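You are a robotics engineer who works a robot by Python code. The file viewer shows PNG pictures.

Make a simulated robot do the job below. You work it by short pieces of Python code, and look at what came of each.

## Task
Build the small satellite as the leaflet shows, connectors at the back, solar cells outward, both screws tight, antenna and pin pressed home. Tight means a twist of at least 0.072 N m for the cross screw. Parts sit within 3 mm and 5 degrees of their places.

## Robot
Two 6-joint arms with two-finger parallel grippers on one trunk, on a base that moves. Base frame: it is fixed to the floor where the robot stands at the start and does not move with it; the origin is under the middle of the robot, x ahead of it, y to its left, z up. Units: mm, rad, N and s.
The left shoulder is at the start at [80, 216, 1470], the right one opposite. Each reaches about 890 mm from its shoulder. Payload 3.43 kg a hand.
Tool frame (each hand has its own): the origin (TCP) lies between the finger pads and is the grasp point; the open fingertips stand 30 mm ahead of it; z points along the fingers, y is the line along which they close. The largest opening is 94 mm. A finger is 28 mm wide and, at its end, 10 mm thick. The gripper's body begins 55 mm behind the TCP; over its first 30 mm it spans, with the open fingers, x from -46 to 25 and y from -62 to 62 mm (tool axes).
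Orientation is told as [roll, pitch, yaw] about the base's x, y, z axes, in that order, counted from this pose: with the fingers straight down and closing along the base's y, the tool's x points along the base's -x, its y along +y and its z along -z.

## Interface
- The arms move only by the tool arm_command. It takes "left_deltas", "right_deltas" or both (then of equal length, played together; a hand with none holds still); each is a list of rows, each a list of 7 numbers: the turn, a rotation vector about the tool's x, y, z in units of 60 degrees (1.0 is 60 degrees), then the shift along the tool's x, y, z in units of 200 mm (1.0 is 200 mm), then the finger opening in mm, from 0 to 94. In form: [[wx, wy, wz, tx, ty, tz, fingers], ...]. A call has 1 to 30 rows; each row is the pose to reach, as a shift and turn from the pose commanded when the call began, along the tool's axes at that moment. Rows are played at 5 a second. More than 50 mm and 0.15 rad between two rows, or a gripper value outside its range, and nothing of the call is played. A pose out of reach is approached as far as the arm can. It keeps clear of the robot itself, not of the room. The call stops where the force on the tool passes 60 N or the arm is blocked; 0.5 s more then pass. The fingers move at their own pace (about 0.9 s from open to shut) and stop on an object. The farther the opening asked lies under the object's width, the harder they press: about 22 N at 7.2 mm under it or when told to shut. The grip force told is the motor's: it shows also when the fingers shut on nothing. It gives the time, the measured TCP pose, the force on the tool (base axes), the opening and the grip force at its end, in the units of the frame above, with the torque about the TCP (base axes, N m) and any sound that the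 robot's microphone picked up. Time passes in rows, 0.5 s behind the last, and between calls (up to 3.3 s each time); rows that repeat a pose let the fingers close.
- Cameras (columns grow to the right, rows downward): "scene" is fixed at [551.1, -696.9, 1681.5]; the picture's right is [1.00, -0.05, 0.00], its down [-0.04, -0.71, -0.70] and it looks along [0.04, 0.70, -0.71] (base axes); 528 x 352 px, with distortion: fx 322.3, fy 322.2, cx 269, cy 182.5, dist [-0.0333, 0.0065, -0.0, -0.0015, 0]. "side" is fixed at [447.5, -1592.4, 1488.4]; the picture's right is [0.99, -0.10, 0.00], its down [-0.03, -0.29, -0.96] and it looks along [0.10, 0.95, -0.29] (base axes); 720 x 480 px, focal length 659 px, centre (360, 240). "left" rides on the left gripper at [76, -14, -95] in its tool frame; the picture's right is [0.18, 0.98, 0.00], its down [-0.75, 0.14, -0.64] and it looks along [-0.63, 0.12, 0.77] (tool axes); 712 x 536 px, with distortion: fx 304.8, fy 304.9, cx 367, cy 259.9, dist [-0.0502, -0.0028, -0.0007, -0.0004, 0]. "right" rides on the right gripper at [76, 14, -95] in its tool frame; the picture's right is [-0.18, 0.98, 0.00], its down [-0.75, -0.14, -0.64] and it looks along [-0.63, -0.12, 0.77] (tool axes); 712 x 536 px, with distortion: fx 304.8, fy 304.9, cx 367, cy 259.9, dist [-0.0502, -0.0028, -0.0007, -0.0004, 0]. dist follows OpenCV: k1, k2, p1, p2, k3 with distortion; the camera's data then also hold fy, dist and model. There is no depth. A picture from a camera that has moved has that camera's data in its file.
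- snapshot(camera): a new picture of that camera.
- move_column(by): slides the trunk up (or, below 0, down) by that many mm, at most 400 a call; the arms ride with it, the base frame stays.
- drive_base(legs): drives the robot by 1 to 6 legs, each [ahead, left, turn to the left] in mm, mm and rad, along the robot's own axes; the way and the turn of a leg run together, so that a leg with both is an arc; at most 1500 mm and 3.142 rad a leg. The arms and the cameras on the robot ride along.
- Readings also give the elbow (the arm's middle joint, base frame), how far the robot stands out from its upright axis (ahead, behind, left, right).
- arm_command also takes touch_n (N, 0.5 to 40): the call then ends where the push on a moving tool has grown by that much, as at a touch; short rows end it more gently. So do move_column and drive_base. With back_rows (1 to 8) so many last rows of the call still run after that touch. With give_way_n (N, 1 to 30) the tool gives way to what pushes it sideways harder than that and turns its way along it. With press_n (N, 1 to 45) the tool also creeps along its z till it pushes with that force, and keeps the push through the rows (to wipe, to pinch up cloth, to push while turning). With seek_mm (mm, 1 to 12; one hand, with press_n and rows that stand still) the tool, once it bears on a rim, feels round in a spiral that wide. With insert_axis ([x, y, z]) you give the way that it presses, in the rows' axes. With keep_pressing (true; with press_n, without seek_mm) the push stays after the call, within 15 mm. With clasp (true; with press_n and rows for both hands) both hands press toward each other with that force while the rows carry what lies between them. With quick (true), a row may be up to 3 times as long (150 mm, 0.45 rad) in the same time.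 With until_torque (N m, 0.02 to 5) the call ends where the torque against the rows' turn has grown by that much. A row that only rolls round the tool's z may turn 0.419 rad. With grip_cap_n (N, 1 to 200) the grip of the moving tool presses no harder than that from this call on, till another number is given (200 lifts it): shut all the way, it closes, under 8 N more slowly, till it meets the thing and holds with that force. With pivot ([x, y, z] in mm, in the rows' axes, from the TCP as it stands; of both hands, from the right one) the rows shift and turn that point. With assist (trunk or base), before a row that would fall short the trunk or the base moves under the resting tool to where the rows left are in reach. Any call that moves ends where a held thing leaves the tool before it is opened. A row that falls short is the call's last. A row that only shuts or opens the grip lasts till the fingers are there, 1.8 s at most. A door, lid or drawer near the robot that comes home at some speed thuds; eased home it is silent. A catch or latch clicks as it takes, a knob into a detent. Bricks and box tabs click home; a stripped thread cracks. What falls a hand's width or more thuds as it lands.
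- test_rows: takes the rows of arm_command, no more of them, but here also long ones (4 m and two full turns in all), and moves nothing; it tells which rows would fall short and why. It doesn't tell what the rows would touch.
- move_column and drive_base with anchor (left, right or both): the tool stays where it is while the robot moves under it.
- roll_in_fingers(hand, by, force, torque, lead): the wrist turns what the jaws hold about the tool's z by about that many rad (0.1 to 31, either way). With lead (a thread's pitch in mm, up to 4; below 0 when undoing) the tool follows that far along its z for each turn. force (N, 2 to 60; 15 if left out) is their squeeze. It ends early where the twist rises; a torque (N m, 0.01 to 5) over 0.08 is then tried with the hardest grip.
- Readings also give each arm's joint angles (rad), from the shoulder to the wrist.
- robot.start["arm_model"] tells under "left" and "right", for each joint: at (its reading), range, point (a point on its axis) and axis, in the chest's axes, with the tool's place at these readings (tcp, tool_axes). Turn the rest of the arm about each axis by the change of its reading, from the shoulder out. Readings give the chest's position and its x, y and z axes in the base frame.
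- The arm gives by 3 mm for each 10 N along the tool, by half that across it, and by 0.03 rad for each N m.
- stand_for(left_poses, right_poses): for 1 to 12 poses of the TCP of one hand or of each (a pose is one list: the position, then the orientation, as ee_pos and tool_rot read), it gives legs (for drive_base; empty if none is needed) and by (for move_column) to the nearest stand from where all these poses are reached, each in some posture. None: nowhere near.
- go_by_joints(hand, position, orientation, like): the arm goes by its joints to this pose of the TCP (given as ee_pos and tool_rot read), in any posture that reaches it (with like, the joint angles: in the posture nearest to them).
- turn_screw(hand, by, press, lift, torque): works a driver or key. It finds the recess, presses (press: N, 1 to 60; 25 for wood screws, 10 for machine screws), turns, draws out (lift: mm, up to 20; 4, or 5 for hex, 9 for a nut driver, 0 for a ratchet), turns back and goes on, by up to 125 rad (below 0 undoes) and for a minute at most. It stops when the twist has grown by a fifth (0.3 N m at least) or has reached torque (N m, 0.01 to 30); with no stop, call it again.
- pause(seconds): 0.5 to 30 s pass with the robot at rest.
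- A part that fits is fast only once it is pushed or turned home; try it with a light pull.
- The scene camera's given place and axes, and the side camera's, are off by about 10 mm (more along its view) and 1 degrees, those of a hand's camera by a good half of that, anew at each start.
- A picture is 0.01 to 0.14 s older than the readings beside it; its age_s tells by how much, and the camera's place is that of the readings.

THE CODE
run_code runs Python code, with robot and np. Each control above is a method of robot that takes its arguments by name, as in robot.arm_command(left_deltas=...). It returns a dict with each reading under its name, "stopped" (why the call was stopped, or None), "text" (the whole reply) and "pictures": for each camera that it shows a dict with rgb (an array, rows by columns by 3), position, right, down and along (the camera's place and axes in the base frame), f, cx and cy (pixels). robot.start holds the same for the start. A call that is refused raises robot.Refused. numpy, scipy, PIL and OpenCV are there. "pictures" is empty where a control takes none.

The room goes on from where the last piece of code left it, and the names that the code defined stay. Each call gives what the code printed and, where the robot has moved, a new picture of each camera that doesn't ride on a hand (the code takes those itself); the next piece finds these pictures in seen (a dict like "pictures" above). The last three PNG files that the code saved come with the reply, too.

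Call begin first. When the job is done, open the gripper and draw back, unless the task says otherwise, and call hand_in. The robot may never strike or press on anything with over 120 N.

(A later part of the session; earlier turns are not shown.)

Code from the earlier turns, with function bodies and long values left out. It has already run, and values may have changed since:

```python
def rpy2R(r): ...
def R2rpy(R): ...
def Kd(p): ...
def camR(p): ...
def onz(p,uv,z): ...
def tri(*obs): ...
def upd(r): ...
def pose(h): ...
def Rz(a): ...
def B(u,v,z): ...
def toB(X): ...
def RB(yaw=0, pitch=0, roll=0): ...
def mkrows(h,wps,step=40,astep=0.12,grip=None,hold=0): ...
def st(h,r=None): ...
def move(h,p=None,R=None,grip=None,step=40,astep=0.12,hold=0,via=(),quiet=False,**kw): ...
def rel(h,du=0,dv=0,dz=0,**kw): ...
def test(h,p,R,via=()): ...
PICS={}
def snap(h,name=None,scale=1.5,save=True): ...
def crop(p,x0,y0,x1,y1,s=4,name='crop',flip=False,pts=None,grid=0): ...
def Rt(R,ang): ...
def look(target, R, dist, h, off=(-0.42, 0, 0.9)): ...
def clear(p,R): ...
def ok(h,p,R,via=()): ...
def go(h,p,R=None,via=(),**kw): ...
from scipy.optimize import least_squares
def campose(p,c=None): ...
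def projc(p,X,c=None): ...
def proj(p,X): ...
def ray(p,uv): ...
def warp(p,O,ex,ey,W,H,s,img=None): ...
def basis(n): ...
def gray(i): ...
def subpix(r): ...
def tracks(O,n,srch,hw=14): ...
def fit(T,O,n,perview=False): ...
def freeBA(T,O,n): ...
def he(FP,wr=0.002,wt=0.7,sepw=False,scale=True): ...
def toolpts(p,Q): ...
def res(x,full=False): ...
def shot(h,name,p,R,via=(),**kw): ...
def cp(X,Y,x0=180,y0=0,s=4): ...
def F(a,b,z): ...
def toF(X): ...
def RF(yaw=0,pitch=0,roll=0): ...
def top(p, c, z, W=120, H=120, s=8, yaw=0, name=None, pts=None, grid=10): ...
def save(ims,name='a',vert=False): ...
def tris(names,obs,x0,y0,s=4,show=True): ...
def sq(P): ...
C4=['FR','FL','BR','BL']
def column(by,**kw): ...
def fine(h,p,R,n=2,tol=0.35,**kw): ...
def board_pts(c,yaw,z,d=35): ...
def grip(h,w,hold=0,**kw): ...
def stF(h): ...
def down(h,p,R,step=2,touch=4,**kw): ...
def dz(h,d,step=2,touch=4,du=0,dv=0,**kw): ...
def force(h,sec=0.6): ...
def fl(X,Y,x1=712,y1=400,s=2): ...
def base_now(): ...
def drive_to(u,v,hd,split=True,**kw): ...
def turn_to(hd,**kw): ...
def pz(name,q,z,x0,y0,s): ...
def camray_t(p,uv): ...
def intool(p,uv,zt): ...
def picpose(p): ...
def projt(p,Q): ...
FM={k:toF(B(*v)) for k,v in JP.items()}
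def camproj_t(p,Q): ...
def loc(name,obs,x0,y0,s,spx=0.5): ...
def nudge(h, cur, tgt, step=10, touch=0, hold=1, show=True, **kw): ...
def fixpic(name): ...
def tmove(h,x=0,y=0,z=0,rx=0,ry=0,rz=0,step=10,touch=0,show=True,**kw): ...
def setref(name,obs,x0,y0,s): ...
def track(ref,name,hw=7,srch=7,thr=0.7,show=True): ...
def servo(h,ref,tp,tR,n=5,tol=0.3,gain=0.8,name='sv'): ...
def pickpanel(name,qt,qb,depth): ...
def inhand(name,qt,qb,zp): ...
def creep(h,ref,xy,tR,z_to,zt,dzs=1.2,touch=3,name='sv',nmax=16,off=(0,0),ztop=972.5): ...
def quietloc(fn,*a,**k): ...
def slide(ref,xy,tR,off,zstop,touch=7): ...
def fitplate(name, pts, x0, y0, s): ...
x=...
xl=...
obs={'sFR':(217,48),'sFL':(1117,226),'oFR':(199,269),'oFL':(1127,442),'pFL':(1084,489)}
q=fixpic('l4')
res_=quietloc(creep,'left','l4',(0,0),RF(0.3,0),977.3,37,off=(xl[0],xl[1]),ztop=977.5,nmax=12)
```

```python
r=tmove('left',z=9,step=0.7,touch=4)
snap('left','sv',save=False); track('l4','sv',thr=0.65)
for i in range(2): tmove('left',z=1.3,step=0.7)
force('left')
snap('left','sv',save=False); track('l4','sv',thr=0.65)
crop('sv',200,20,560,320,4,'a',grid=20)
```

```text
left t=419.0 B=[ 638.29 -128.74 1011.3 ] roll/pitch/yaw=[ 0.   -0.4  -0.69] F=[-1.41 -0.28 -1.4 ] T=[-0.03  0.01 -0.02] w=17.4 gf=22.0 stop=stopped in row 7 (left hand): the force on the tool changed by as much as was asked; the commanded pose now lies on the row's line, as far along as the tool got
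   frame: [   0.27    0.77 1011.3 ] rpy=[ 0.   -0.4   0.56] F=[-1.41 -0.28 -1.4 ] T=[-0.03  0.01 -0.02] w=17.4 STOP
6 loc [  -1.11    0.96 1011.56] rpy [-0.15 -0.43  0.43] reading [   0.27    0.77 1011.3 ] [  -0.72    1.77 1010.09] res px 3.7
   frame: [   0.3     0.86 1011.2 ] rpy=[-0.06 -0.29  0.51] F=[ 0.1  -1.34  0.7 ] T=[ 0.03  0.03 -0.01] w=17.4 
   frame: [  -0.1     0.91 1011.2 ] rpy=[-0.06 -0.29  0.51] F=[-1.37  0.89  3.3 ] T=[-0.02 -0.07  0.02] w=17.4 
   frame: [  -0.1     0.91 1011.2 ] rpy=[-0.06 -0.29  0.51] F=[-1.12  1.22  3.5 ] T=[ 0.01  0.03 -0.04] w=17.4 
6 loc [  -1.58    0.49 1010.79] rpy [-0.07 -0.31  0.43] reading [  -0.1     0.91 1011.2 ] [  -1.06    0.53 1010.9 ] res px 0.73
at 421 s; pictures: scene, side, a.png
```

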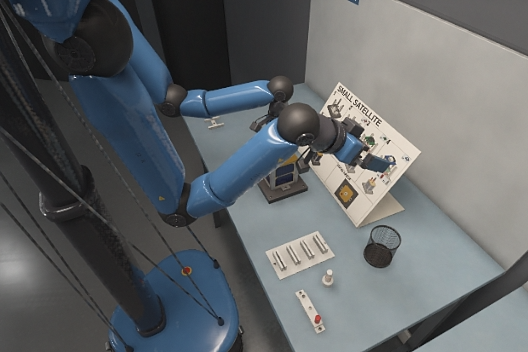

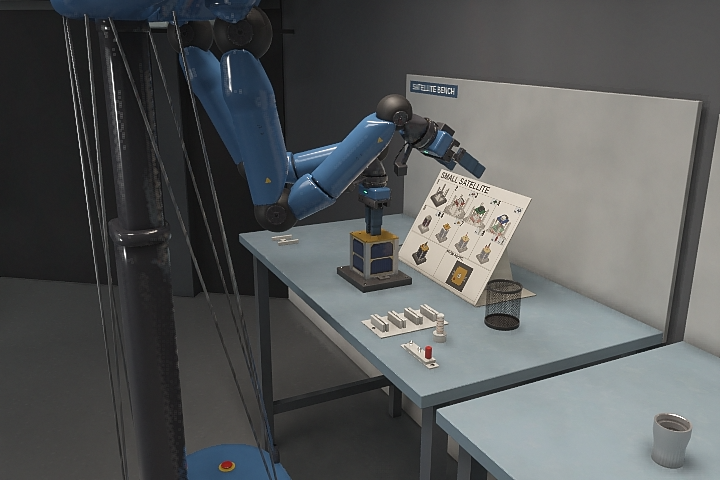

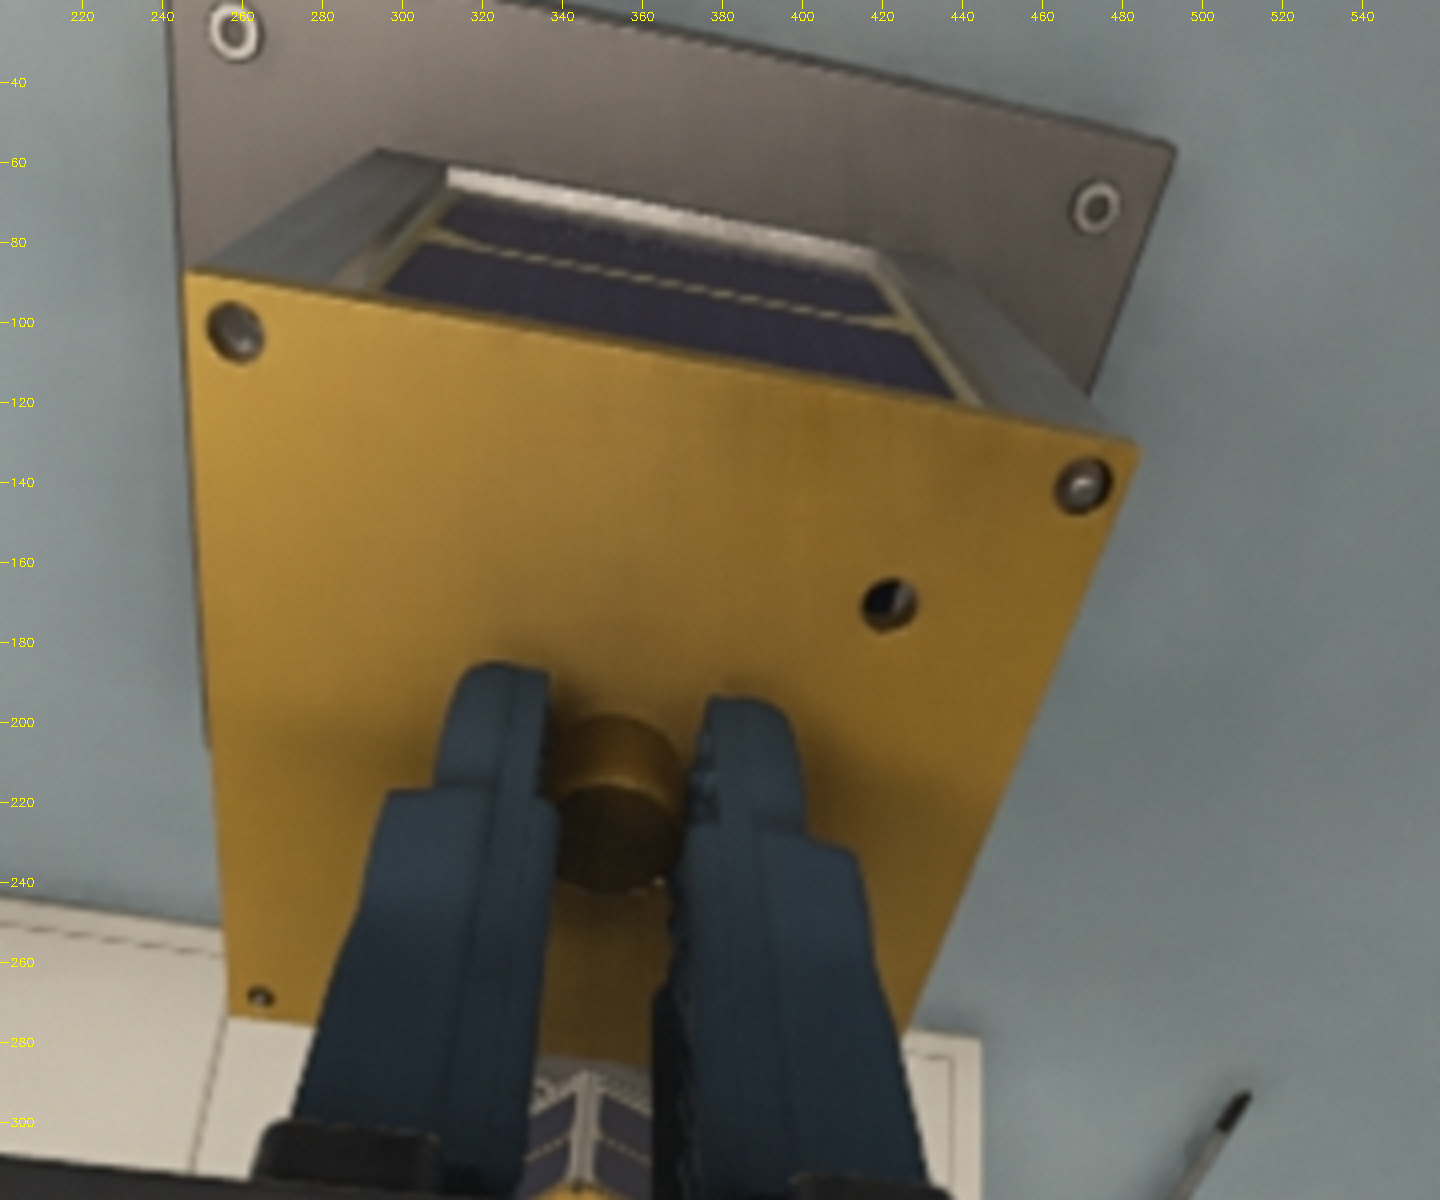

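```python
for i in range(2): tmove('left',z=1.1,step=0.7)
force('left')
tmove('left',z=-3,step=1.5)
grip('left',32)
tmove('left',z=-40,step=10)
go('left',B(620,0,1050),RB(-60,20),grip=94)
shot('left','l5',B(610,-10,1000),RB(-75,50))
crop('l5',180,20,560,330,4,'a',flip=True)
```

```text
frame: [  -0.1     0.91 1011.2 ] rpy=[ 0.06 -0.4   0.45] F=[-0.6  0.9  4.2] T=[ 0.07  0.03 -0.01] w=17.4 
   frame: [  -0.1     0.91 1011.2 ] rpy=[ 0.06 -0.23  0.51] F=[ 2.13 -0.34  7.3 ] T=[ 0.05  0.04 -0.03] w=17.4 
   frame: [  -0.1     0.91 1011.2 ] rpy=[ 0.06 -0.23  0.51] F=[0.58 0.63 6.3 ] T=[ 0.02  0.07 -0.01] w=17.4 
   frame: [  -0.12    0.6  1011.2 ] rpy=[ 0.06 -0.23  0.51] F=[0.17 0.69 3.5 ] T=[-0.03 -0.07  0.02] w=17.4 
left t=423.7 B=[ 637.43 -129.25 1009.5 ] roll/pitch/yaw=[ 0.06 -0.23 -0.74] F=[-0.21 -0.24 -0.1 ] T=[ 0.   -0.02 -0.02] w=32.2 gf=0.0 stop=None
   frame: [  -0.31    0.67 1052.3 ] rpy=[ 0.06 -0.23  0.51] F=[1.1  0.31 0.  ] T=[-0.01 -0.02  0.05] w=32.2 
left t=427.5 B=[ 620.44    0.13 1048.1 ] roll/pitch/yaw=[  0.    20.28 -60.22] F=[ 0.13 -0.48 -0.5 ] T=[-0.03 -0.02  0.02] w=94.1 gf=0.1 stop=None
    ["left joints allow a turn about the tool's z of: [2.094, -3.84]"]
left t=429.5 B=[ 610.19   -9.28 1000.7 ] roll/pitch/yaw=[  0.11  49.85 -74.83] F=[-0.02  0.22 -0.3 ] T=[-0.03  0.02 -0.02] w=94.1 gf=0.1 stop=None
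at 430 s; pictures: scene, side, a.png
```

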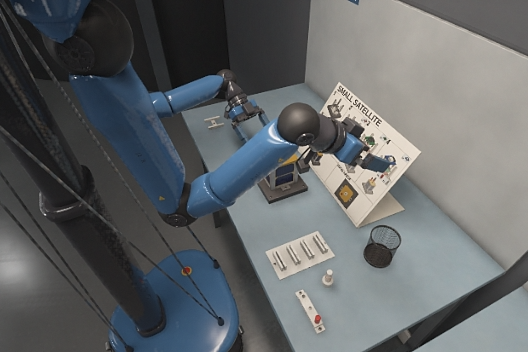

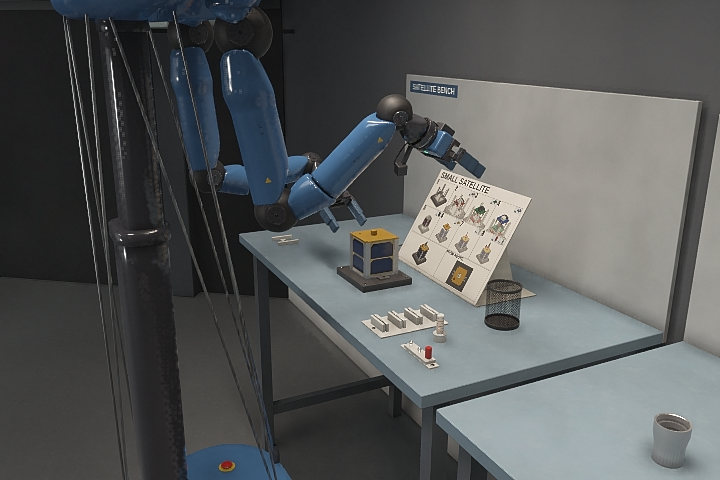

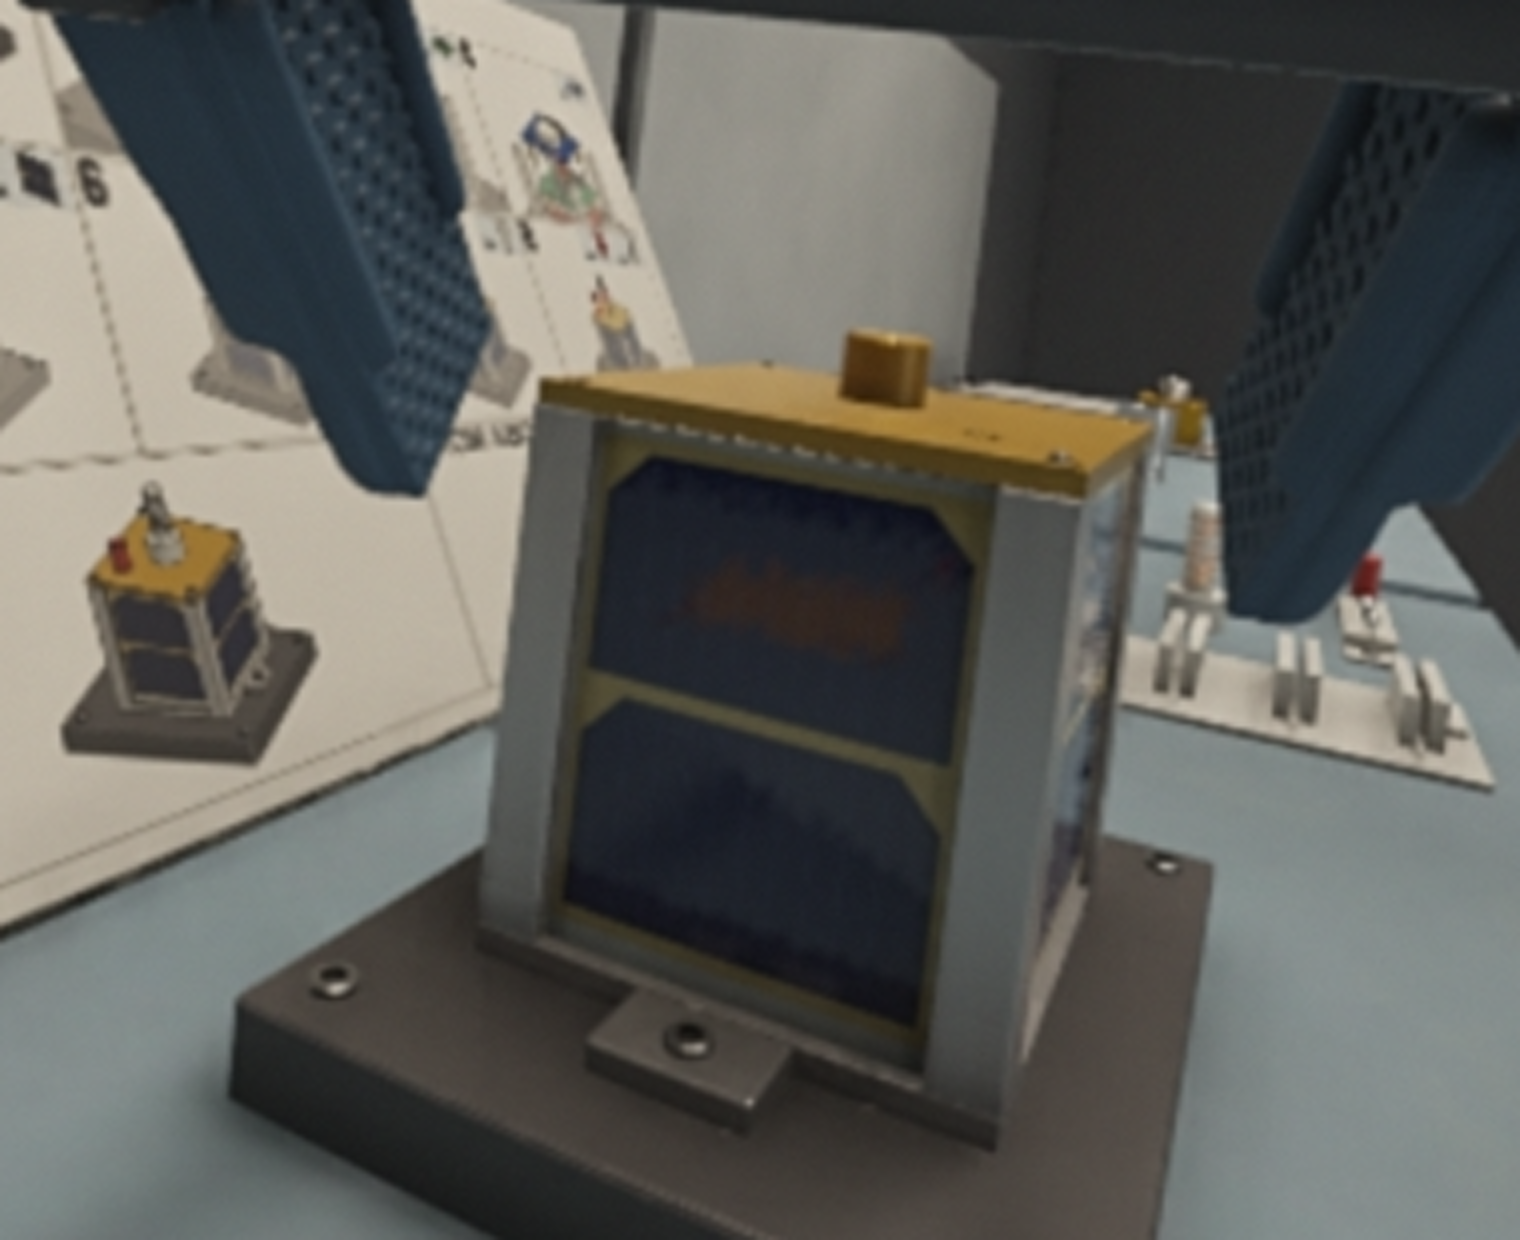

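```python
go('left',B(640,30,1030),RB(-70,50))
drive_to(90,-113,0)
go('right',B(500,-570,1020),RB(-10,30))
shot('right','s2',B(490,-575,915),RB(-10,42))
crop('s2',250,90,480,260,6,'a',flip=True)
```

```text
left t=430.4 B=[ 641.59   30.03 1028.4 ] roll/pitch/yaw=[  0.    49.96 -70.36] F=[ 0.22  0.02 -0.3 ] T=[-0.01  0.04  0.  ] w=94.1 gf=0.0 stop=None
    ["left joints allow a turn about the tool's z of: [1.571, -4.363]"]
base [  90.  -119.7    0. ] None
left t=432.2 B=[ 582.77   31.07 1027.8 ] roll/pitch/yaw=[ -0.29  49.85 -69.56] F=[1.13 1.16 0.  ] T=[-0.01  0.02 -0.01] w=94.1 gf=0.1 stop=None
right t=432.2 B=[ 619.46 -454.65 1226.6 ] roll/pitch/yaw=[-0.   55.12  0.06] F=[ 0.22 -0.52 -0.4 ] T=[ 0.02 -0.01 -0.01] w=93.6 gf=0.0 stop=None
right t=434.7 B=[ 496.54 -570.09 1022.7 ] roll/pitch/yaw=[  0.23  30.37 -10.14] F=[ 0.27 -0.65  0.6 ] T=[-0.01 -0.03  0.01] w=93.6 gf=0.1 stop=None
    ["right joints allow a turn about the tool's z of: [3.491, -2.443]"]
right t=436.5 B=[ 490.84 -574.77  913.2 ] roll/pitch/yaw=[-0.63 41.65 -9.91] F=[0.04 0.09 0.  ] T=[0.04 0.   0.01] w=93.6 gf=0.1 stop=None
at 436 s; pictures: scene, side, a.png
```

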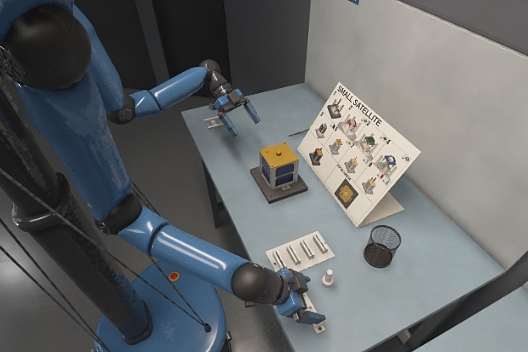

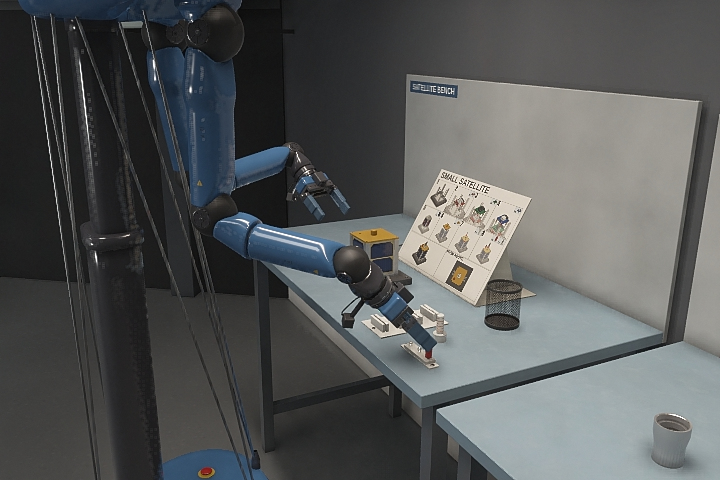

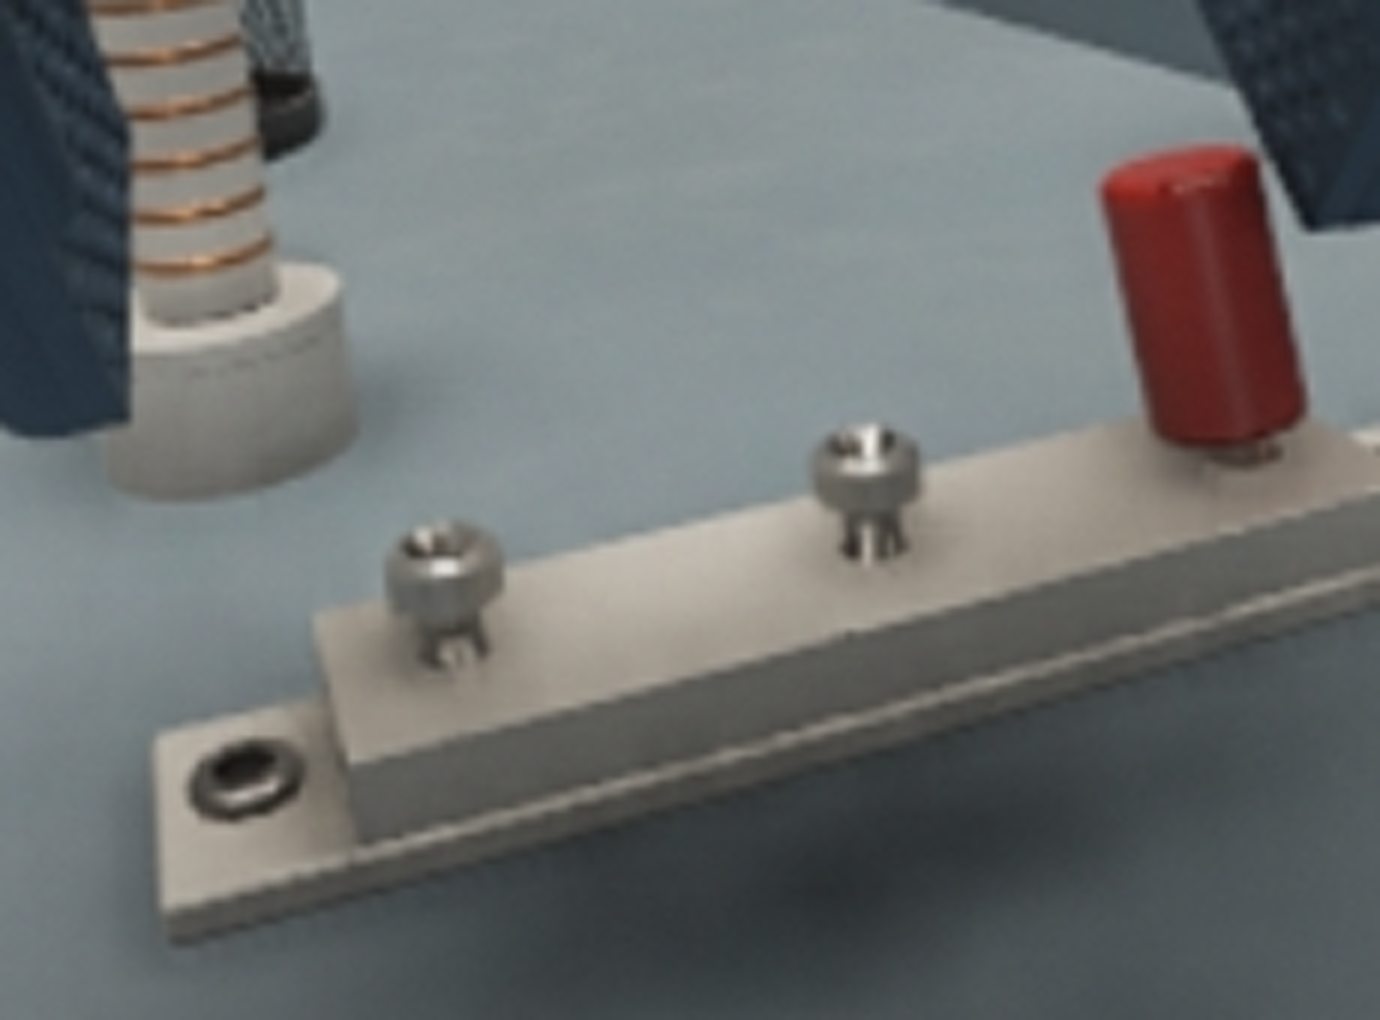

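```python
go('right',B(480,-570,960),RB(-10,40))
go('right',B(499.5,-550.7,940),RB(0,0),grip=20)
go('right',B(499.5,-550.7,912),RB(0,0),hold=1,step=15)
p=snap('right','s3',save=False); crop('s3',270,130,450,290,6,'a',grid=10,pts=camproj_t(p,[(0,0,pose('right')[0][2]-868.2)]))
```

```text
right t=437.4 B=[ 478.89 -569.1   961.2 ] roll/pitch/yaw=[  0.52  40.05 -10.43] F=[ 0.16 -0.39 -0.3 ] T=[0.   0.01 0.  ] w=93.6 gf=0.0 stop=None
    ["right joints allow a turn about the tool's z of: [3.665, -2.094]"]
right t=439.3 B=[ 498.46 -550.44  939.4 ] roll/pitch/yaw=[ 0.06 -0.11  0.17] F=[1.08 0.53 0.1 ] T=[ 0.   -0.02  0.  ] w=20.2 gf=0.1 stop=None
    ["right joints allow a turn about the tool's z of: [3.491, -2.269]"]
right t=440.2 B=[ 500.62 -549.92  911.  ] roll/pitch/yaw=[ 0.06 -0.    0.17] F=[-0.05  0.13  0.1 ] T=[0.   0.03 0.03] w=20.2 gf=0.1 stop=None
    ["right joints allow a turn about the tool's z of: [3.491, -2.269]"]
at 440 s; pictures: scene, side, a.png
```

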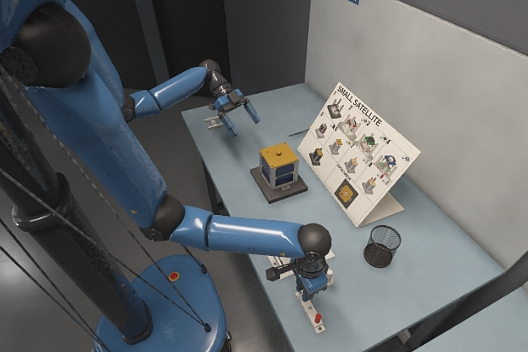

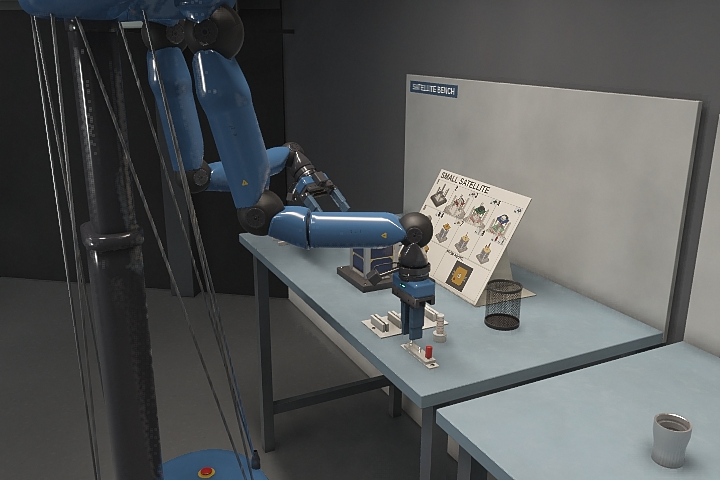

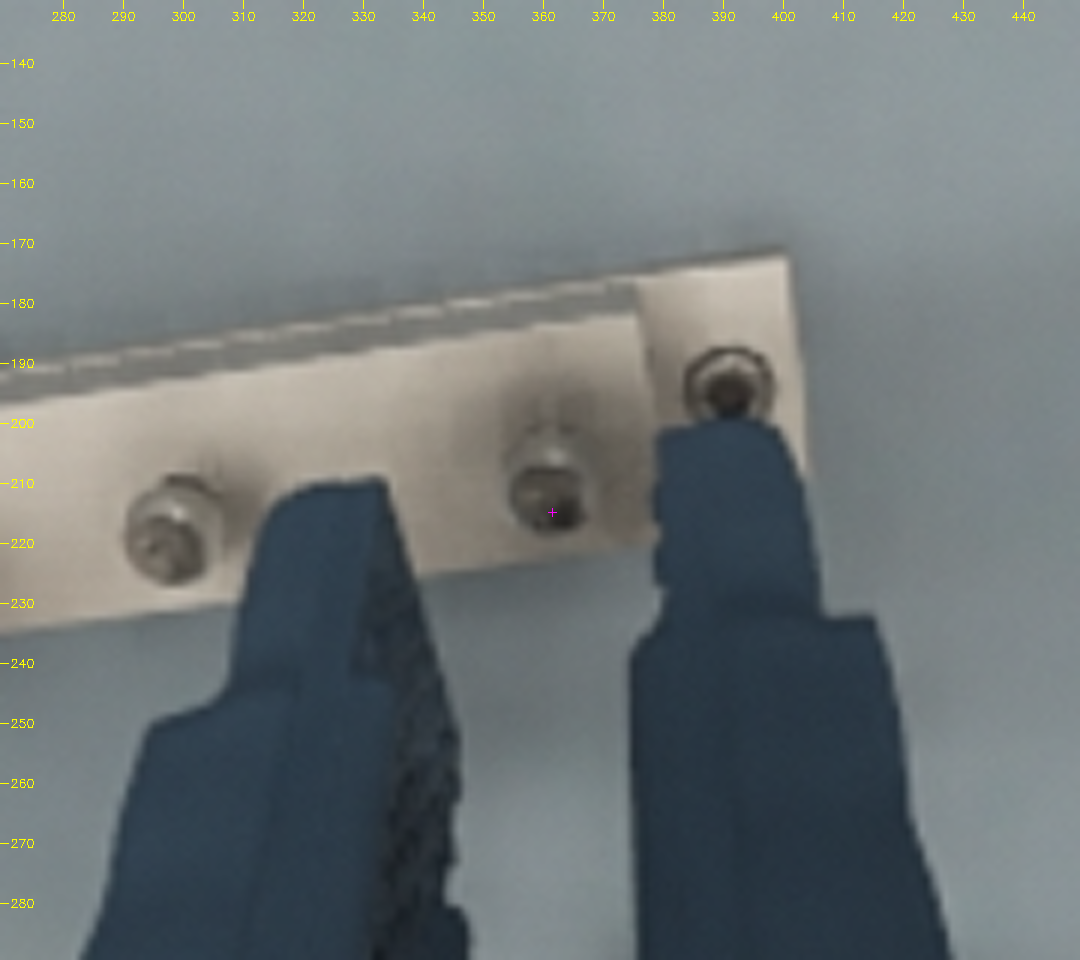

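```python
e=intool('s3',cp(548,499,270,130,6),pose('right')[0][2]-868.2); print(e)
tmove('right',e[0],e[1],14,step=7,grip=16,hold=1)
r=tmove('right',z=11,step=1.2,touch=2.5)
zb_=pose('right')[0][2]
tmove('right',z=-3,step=1.5,hold=1)
p=snap('right','s4',save=False); crop('s4',300,170,420,290,8,'a',grid=10,pts=camproj_t(p,[(0,0,pose('right')[0][2]-zb_+30-8.8)]))
```

```text
[ 1.38 -0.06 42.8 ]
   frame: [-128.42 -423.66  898.4 ] rpy=[ 0.06 -0.    1.42] F=[ 0.01 -1.3   0.8 ] T=[-0.01  0.03  0.  ] w=16.1 
right t=443.4 B=[ 500.66 -551.13  890.9 ] roll/pitch/yaw=[ 0.06 -0.    0.17] F=[-0.04 -0.63  0.3 ] T=[ 0.03 -0.07 -0.02] w=16.1 gf=0.1 stop=stopped in row 9 (right hand): the force on the tool changed by as much as was asked; the commanded pose now lies on the row's line, as far along as the tool got
   frame: [-128.11 -424.53  890.9 ] rpy=[ 0.06 -0.    1.42] F=[-0.04 -0.63  0.3 ] T=[ 0.03 -0.07 -0.02] w=16.1 STOP
   frame: [-129.67 -424.14  893.6 ] rpy=[ 0.06 -0.    1.42] F=[ 0.35 -0.47  0.6 ] T=[ 0.01 -0.01  0.04] w=16.1
at 445 s; pictures: scene, side, a.png
```

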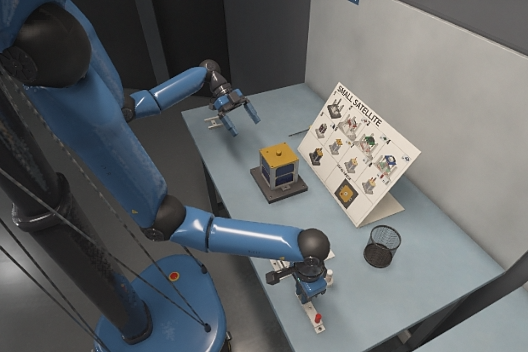

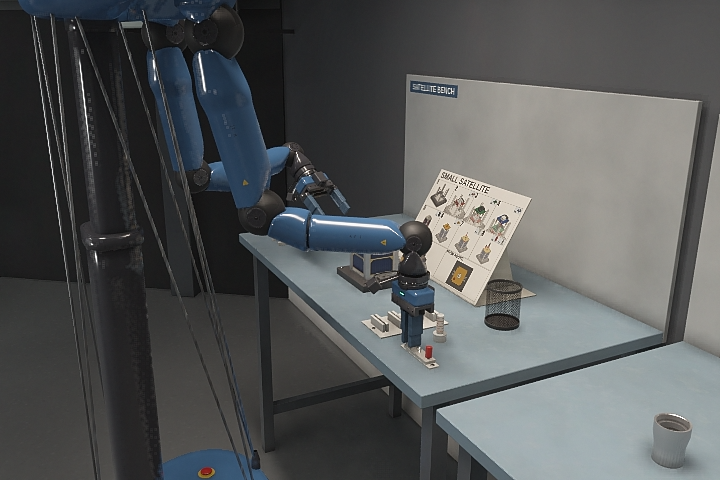

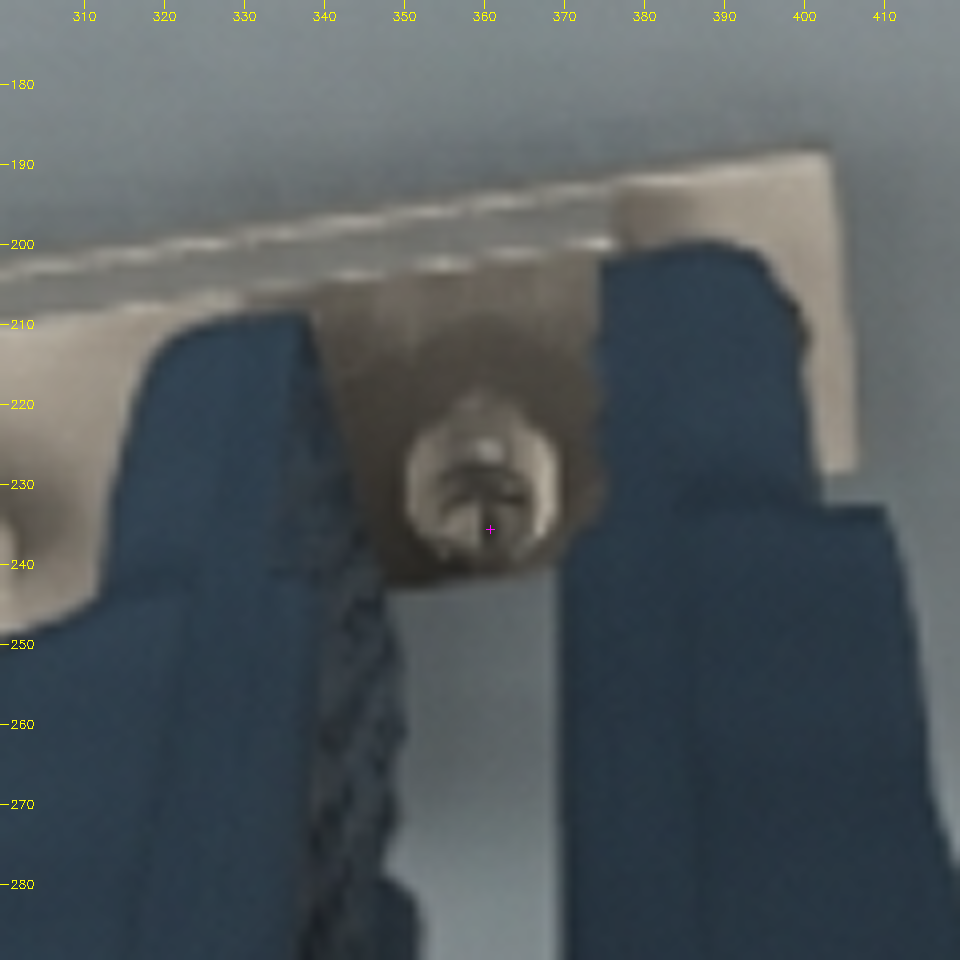

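```python
tmove('right',0.8,-0.2,0,hold=1)
grip('right',0,hold=2)
tmove('right',z=-25,step=4,touch=6)
go('right',B(520,-500,1000),RB(0,0),step=30)
go('left',B(560,-60,1035),RB(-80,50))
shot('right','s5',F(-44.3,-44.3,1040),RF(0,0),step=30)
p=snap('left','s6',save=False)
crop('s5',300,150,420,290,7,'a',grid=10)
c=proj(p,pose('right')[0]+[0,0,-35])[0].astype(int); print(c)
crop('s6',c[0]-50,c[1]-60,c[0]+50,c[1]+40,10,'b',grid=10)
```

```text
frame: [-130.27 -424.01  894.7 ] rpy=[ 0.06 -0.    1.42] F=[-0.91  0.16  0.  ] T=[-0.01  0.02  0.  ] w=16.1 
right t=446.5 B=[ 498.64 -550.52  894.4 ] roll/pitch/yaw=[ 0.06 -0.    0.17] F=[-0.58 -0.09 -1.3 ] T=[ 0.01 -0.    0.03] w=8.2 gf=21.8 stop=None
   frame: [-130.66 -425.04  916.3 ] rpy=[ 0.06 -0.    1.42] F=[ 0.   0.  -0.5] T=[-0.06  0.03  0.  ] w=8.2 
right t=449.6 B=[ 518.94 -497.45 1002.4 ] roll/pitch/yaw=[-0.17  0.06  0.  ] F=[-0.05 -1.17  0.5 ] T=[-0.02 -0.02 -0.03] w=8.2 gf=21.5 stop=None
    ["right joints allow a turn about the tool's z of: [3.316, -2.443]"]
left t=450.8 B=[ 561.    -59.77 1036.5 ] roll/pitch/yaw=[  0.17  50.02 -80.16] F=[ 1.16 -0.59  0.4 ] T=[0.03 0.03 0.05] w=94.1 gf=0.1 stop=None
    ["left joints allow a turn about the tool's z of: [1.571, -4.189]"]
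right t=454.4 B=[ 596.56 -173.43 1039.4 ] roll/pitch/yaw=[ 0.11  0.34 -1.49] F=[-0.72  0.08  0.3 ] T=[ 0.03  0.01 -0.02] w=8.2 gf=21.9 stop=None
[366 218]
at 454 s; pictures: scene, side, a.png, b.png
```

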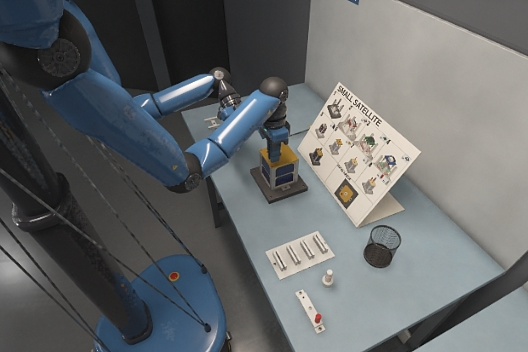

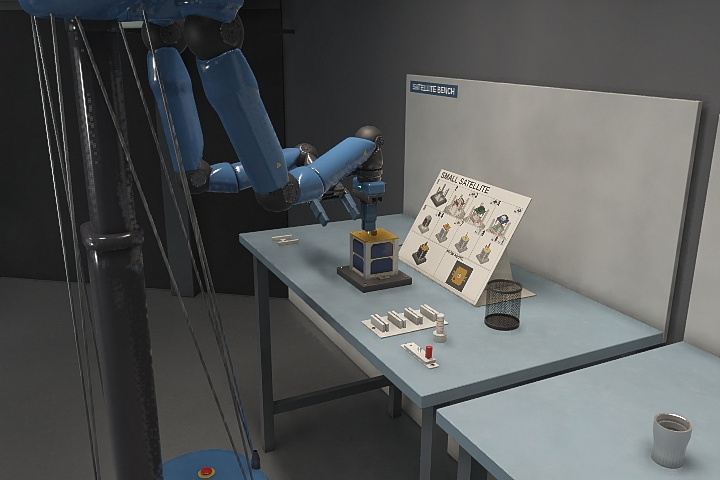

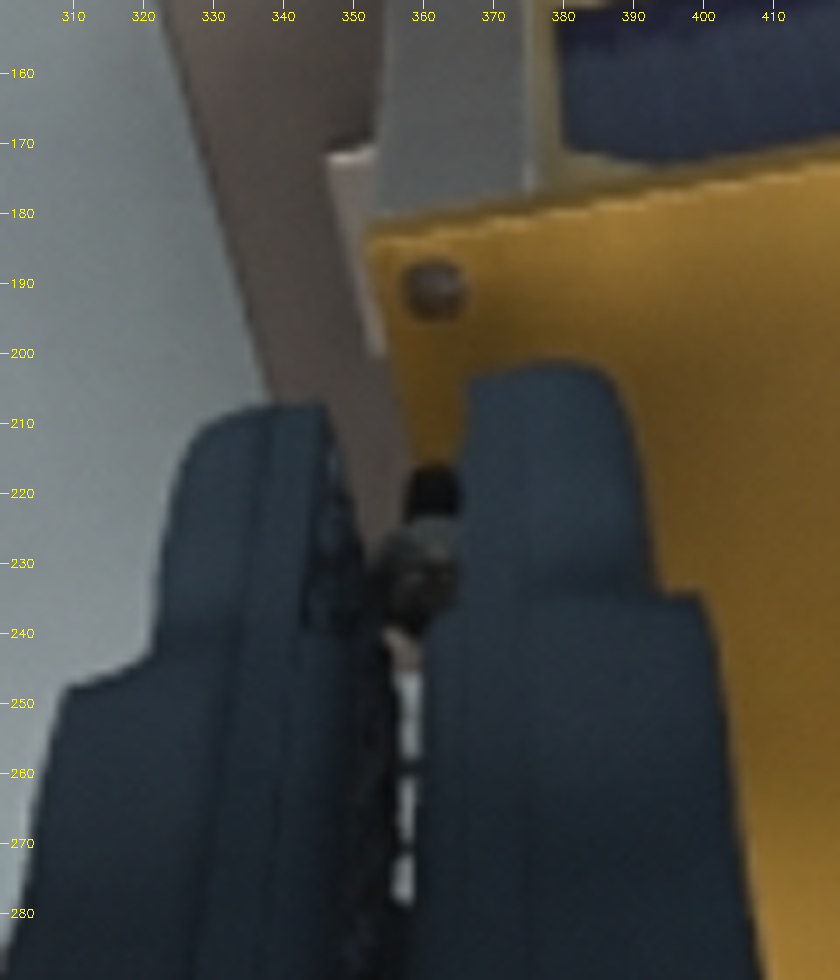

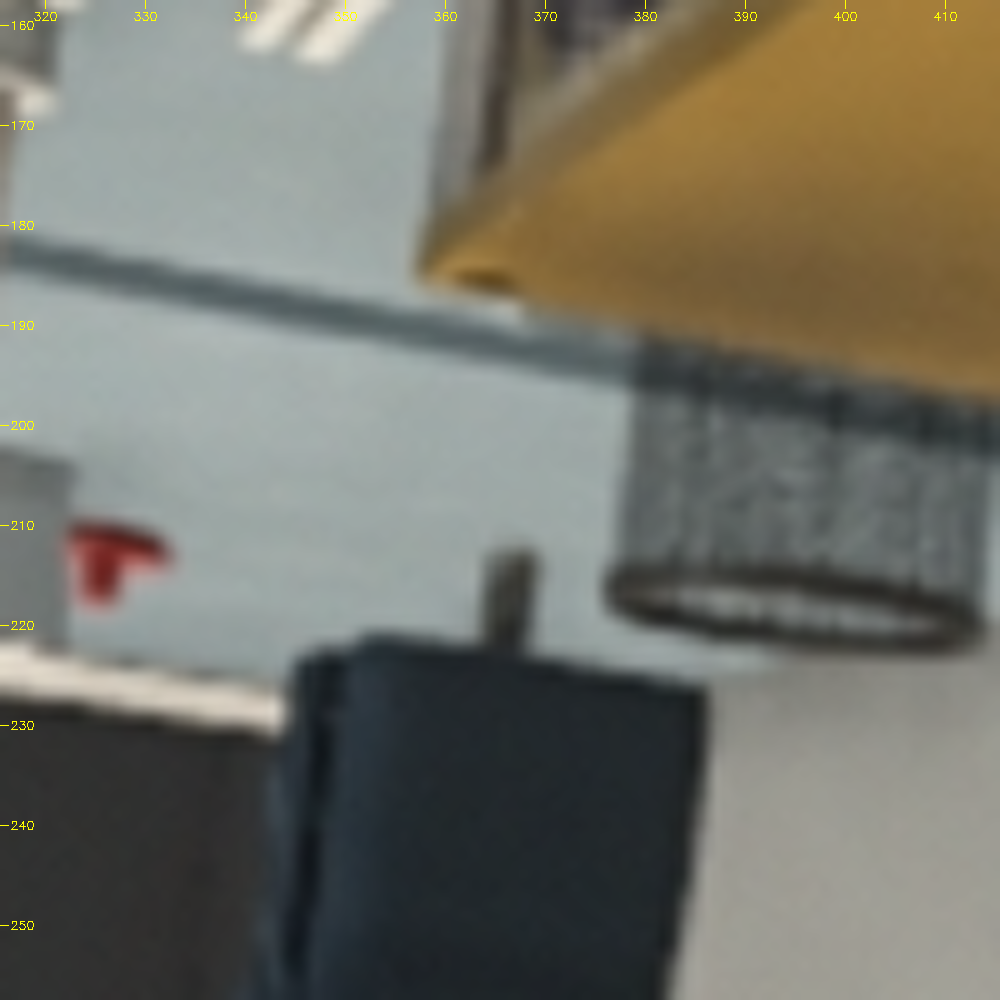

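```python
crop('s5',280,20,600,300,4,'a',grid=20)
t,R=picpose('s5')
X,e=tri((PICS['s5'],cp(433,490,300,150,7)),(PICS['s6'],cp(510,551,316,158,10))); print((X-t)@R,e)
print(intool('s5',cp(433,490,300,150,7),39), intool('s5',cp(415,578,300,150,7),24.5))
```

```text
[ 0.78 -0.26 39.36] [1.3, 1.3]
[-0.44 -0.07 39.  ] [ 1.77 -0.62 24.5 ]
at 454 s; pictures: a.png
```

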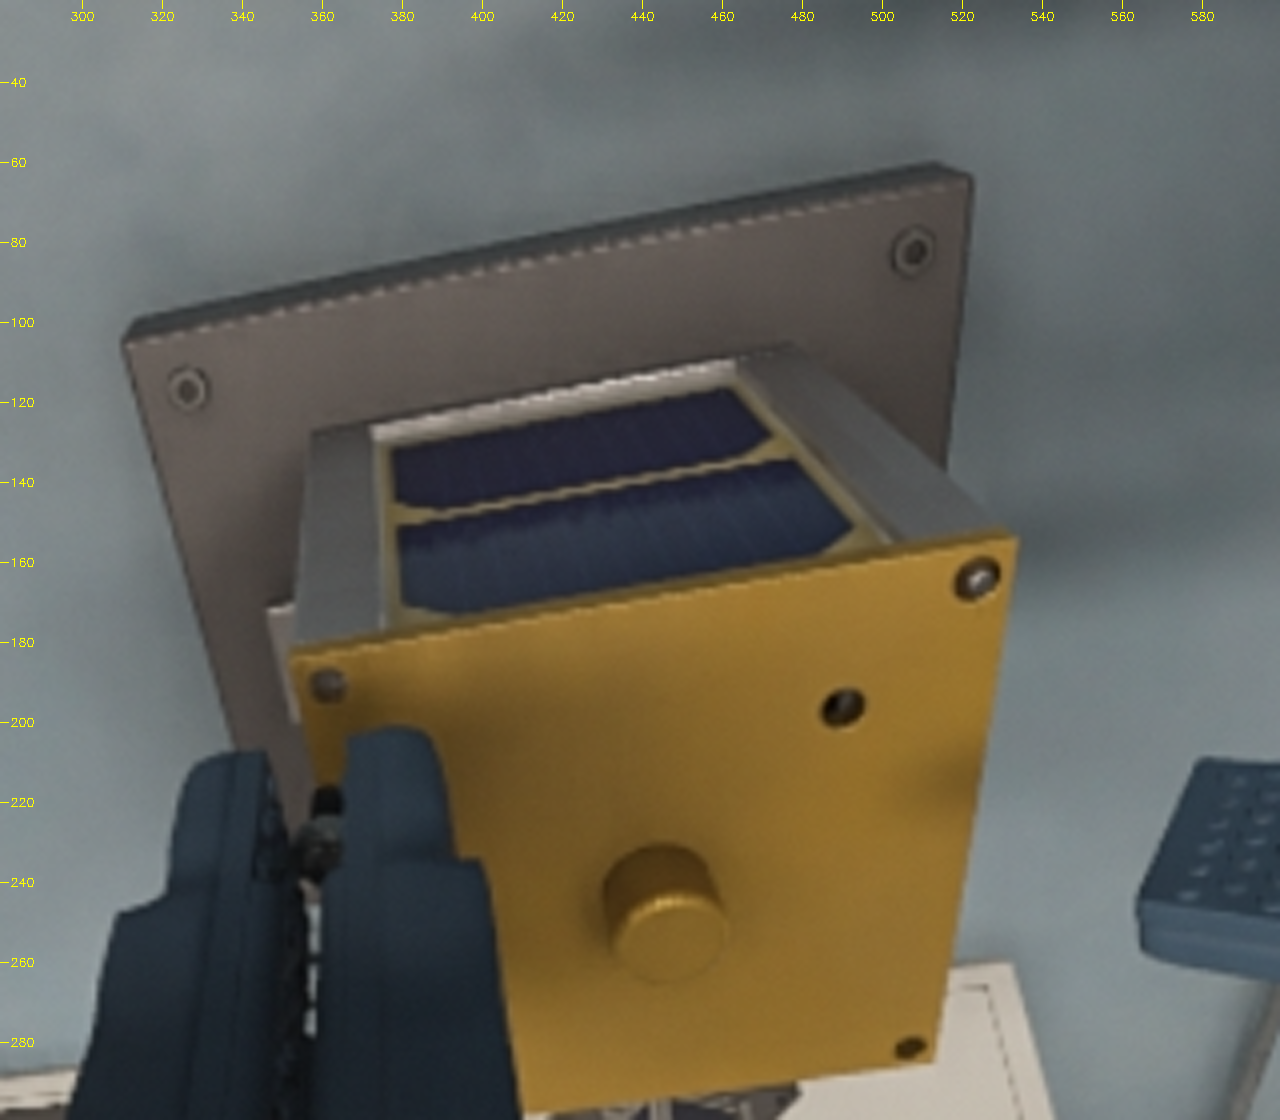

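```python
ZL=977.0
for c,(a,b) in zip(C4,[(-1,-1),(-1,1),(1,-1),(1,1)]):
    FM['h'+c]=np.array([44.3*a,44.3*b,ZL]); FM['c'+c]=np.array([49.2*a,49.2*b,ZL])
FM['pinh']=np.array([-27.5,27.5,ZL])
setref('s5',{'sFR':(187,388),'sFL':(913,251),'hFR':(328,686),'hFL':(977,579),'hBL':(910,1048),'pinh':(843,707),'cFL':(1018,541),'cBL':(935,1062)},280,20,4)
print(toF(onz(fixpic('s5'),cp(328,686,280,20,4),ZL)))
res_=quietloc(creep,'right','s5',(-44.3,-44.3),RF(0,0),975,39.3,off=(0,-0.1),ztop=977,nmax=14,touch=2.5); print(res_); stF('right')
crop('sv',300,150,420,290,7,'a',grid=10)
p=snap('left','s6',save=False); crop('s6',315,150,415,230,10,'b',flip=True)
```

```text
loc [ -40.14  -45.32 1038.26] rpy [ 0.08  0.24 -0.31] reading [ -40.47  -44.82 1039.4 ] [ -38.99  -46.82 1039.46] res px 0.59
[-44.27 -44.65 977.  ]
    tip [-39.96 -45.35 998.93] err [-4.34  1.05]
    tip [-43.77 -45.33 993.54] err [-0.53  1.03]
    tip [-45.7  -43.53 987.3 ] err [ 1.4  -0.77]
    tip [-43.01 -43.36 980.63] err [-1.29 -0.94]
    tip [-42.75 -43.73 980.18] err [-1.55 -0.57]
    tip [-46.53 -45.9  980.46] err [2.23 1.6 ]
    tip [-43.47 -43.48 979.04] err [-0.83 -0.82]
    tip [-46.38 -45.46 979.41] err [2.08 1.16]
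    tip [-42.65 -43.72 978.64] err [-1.65 -0.58]
    tip [-43.05 -43.99 978.71] err [-1.25 -0.31]
    tip [-44.61 -44.83 978.52] err [0.31 0.53]
    tip [-44.27 -44.25 978.4 ] err [-0.03 -0.05]
    tip [-46.18 -44.63 977.99] err [1.88 0.33]
    tip [-45.24 -44.25 976.96] err [ 0.94 -0.05]
None
   frame: [ -42.38  -45.05 1016.1 ] rpy=[ 0.17 -0.    0.22] F=[ 0.32 -0.02  0.5 ] T=[-0.02  0.02 -0.04] w=8.2
at 463 s; pictures: scene, side, a.png, b.png
```

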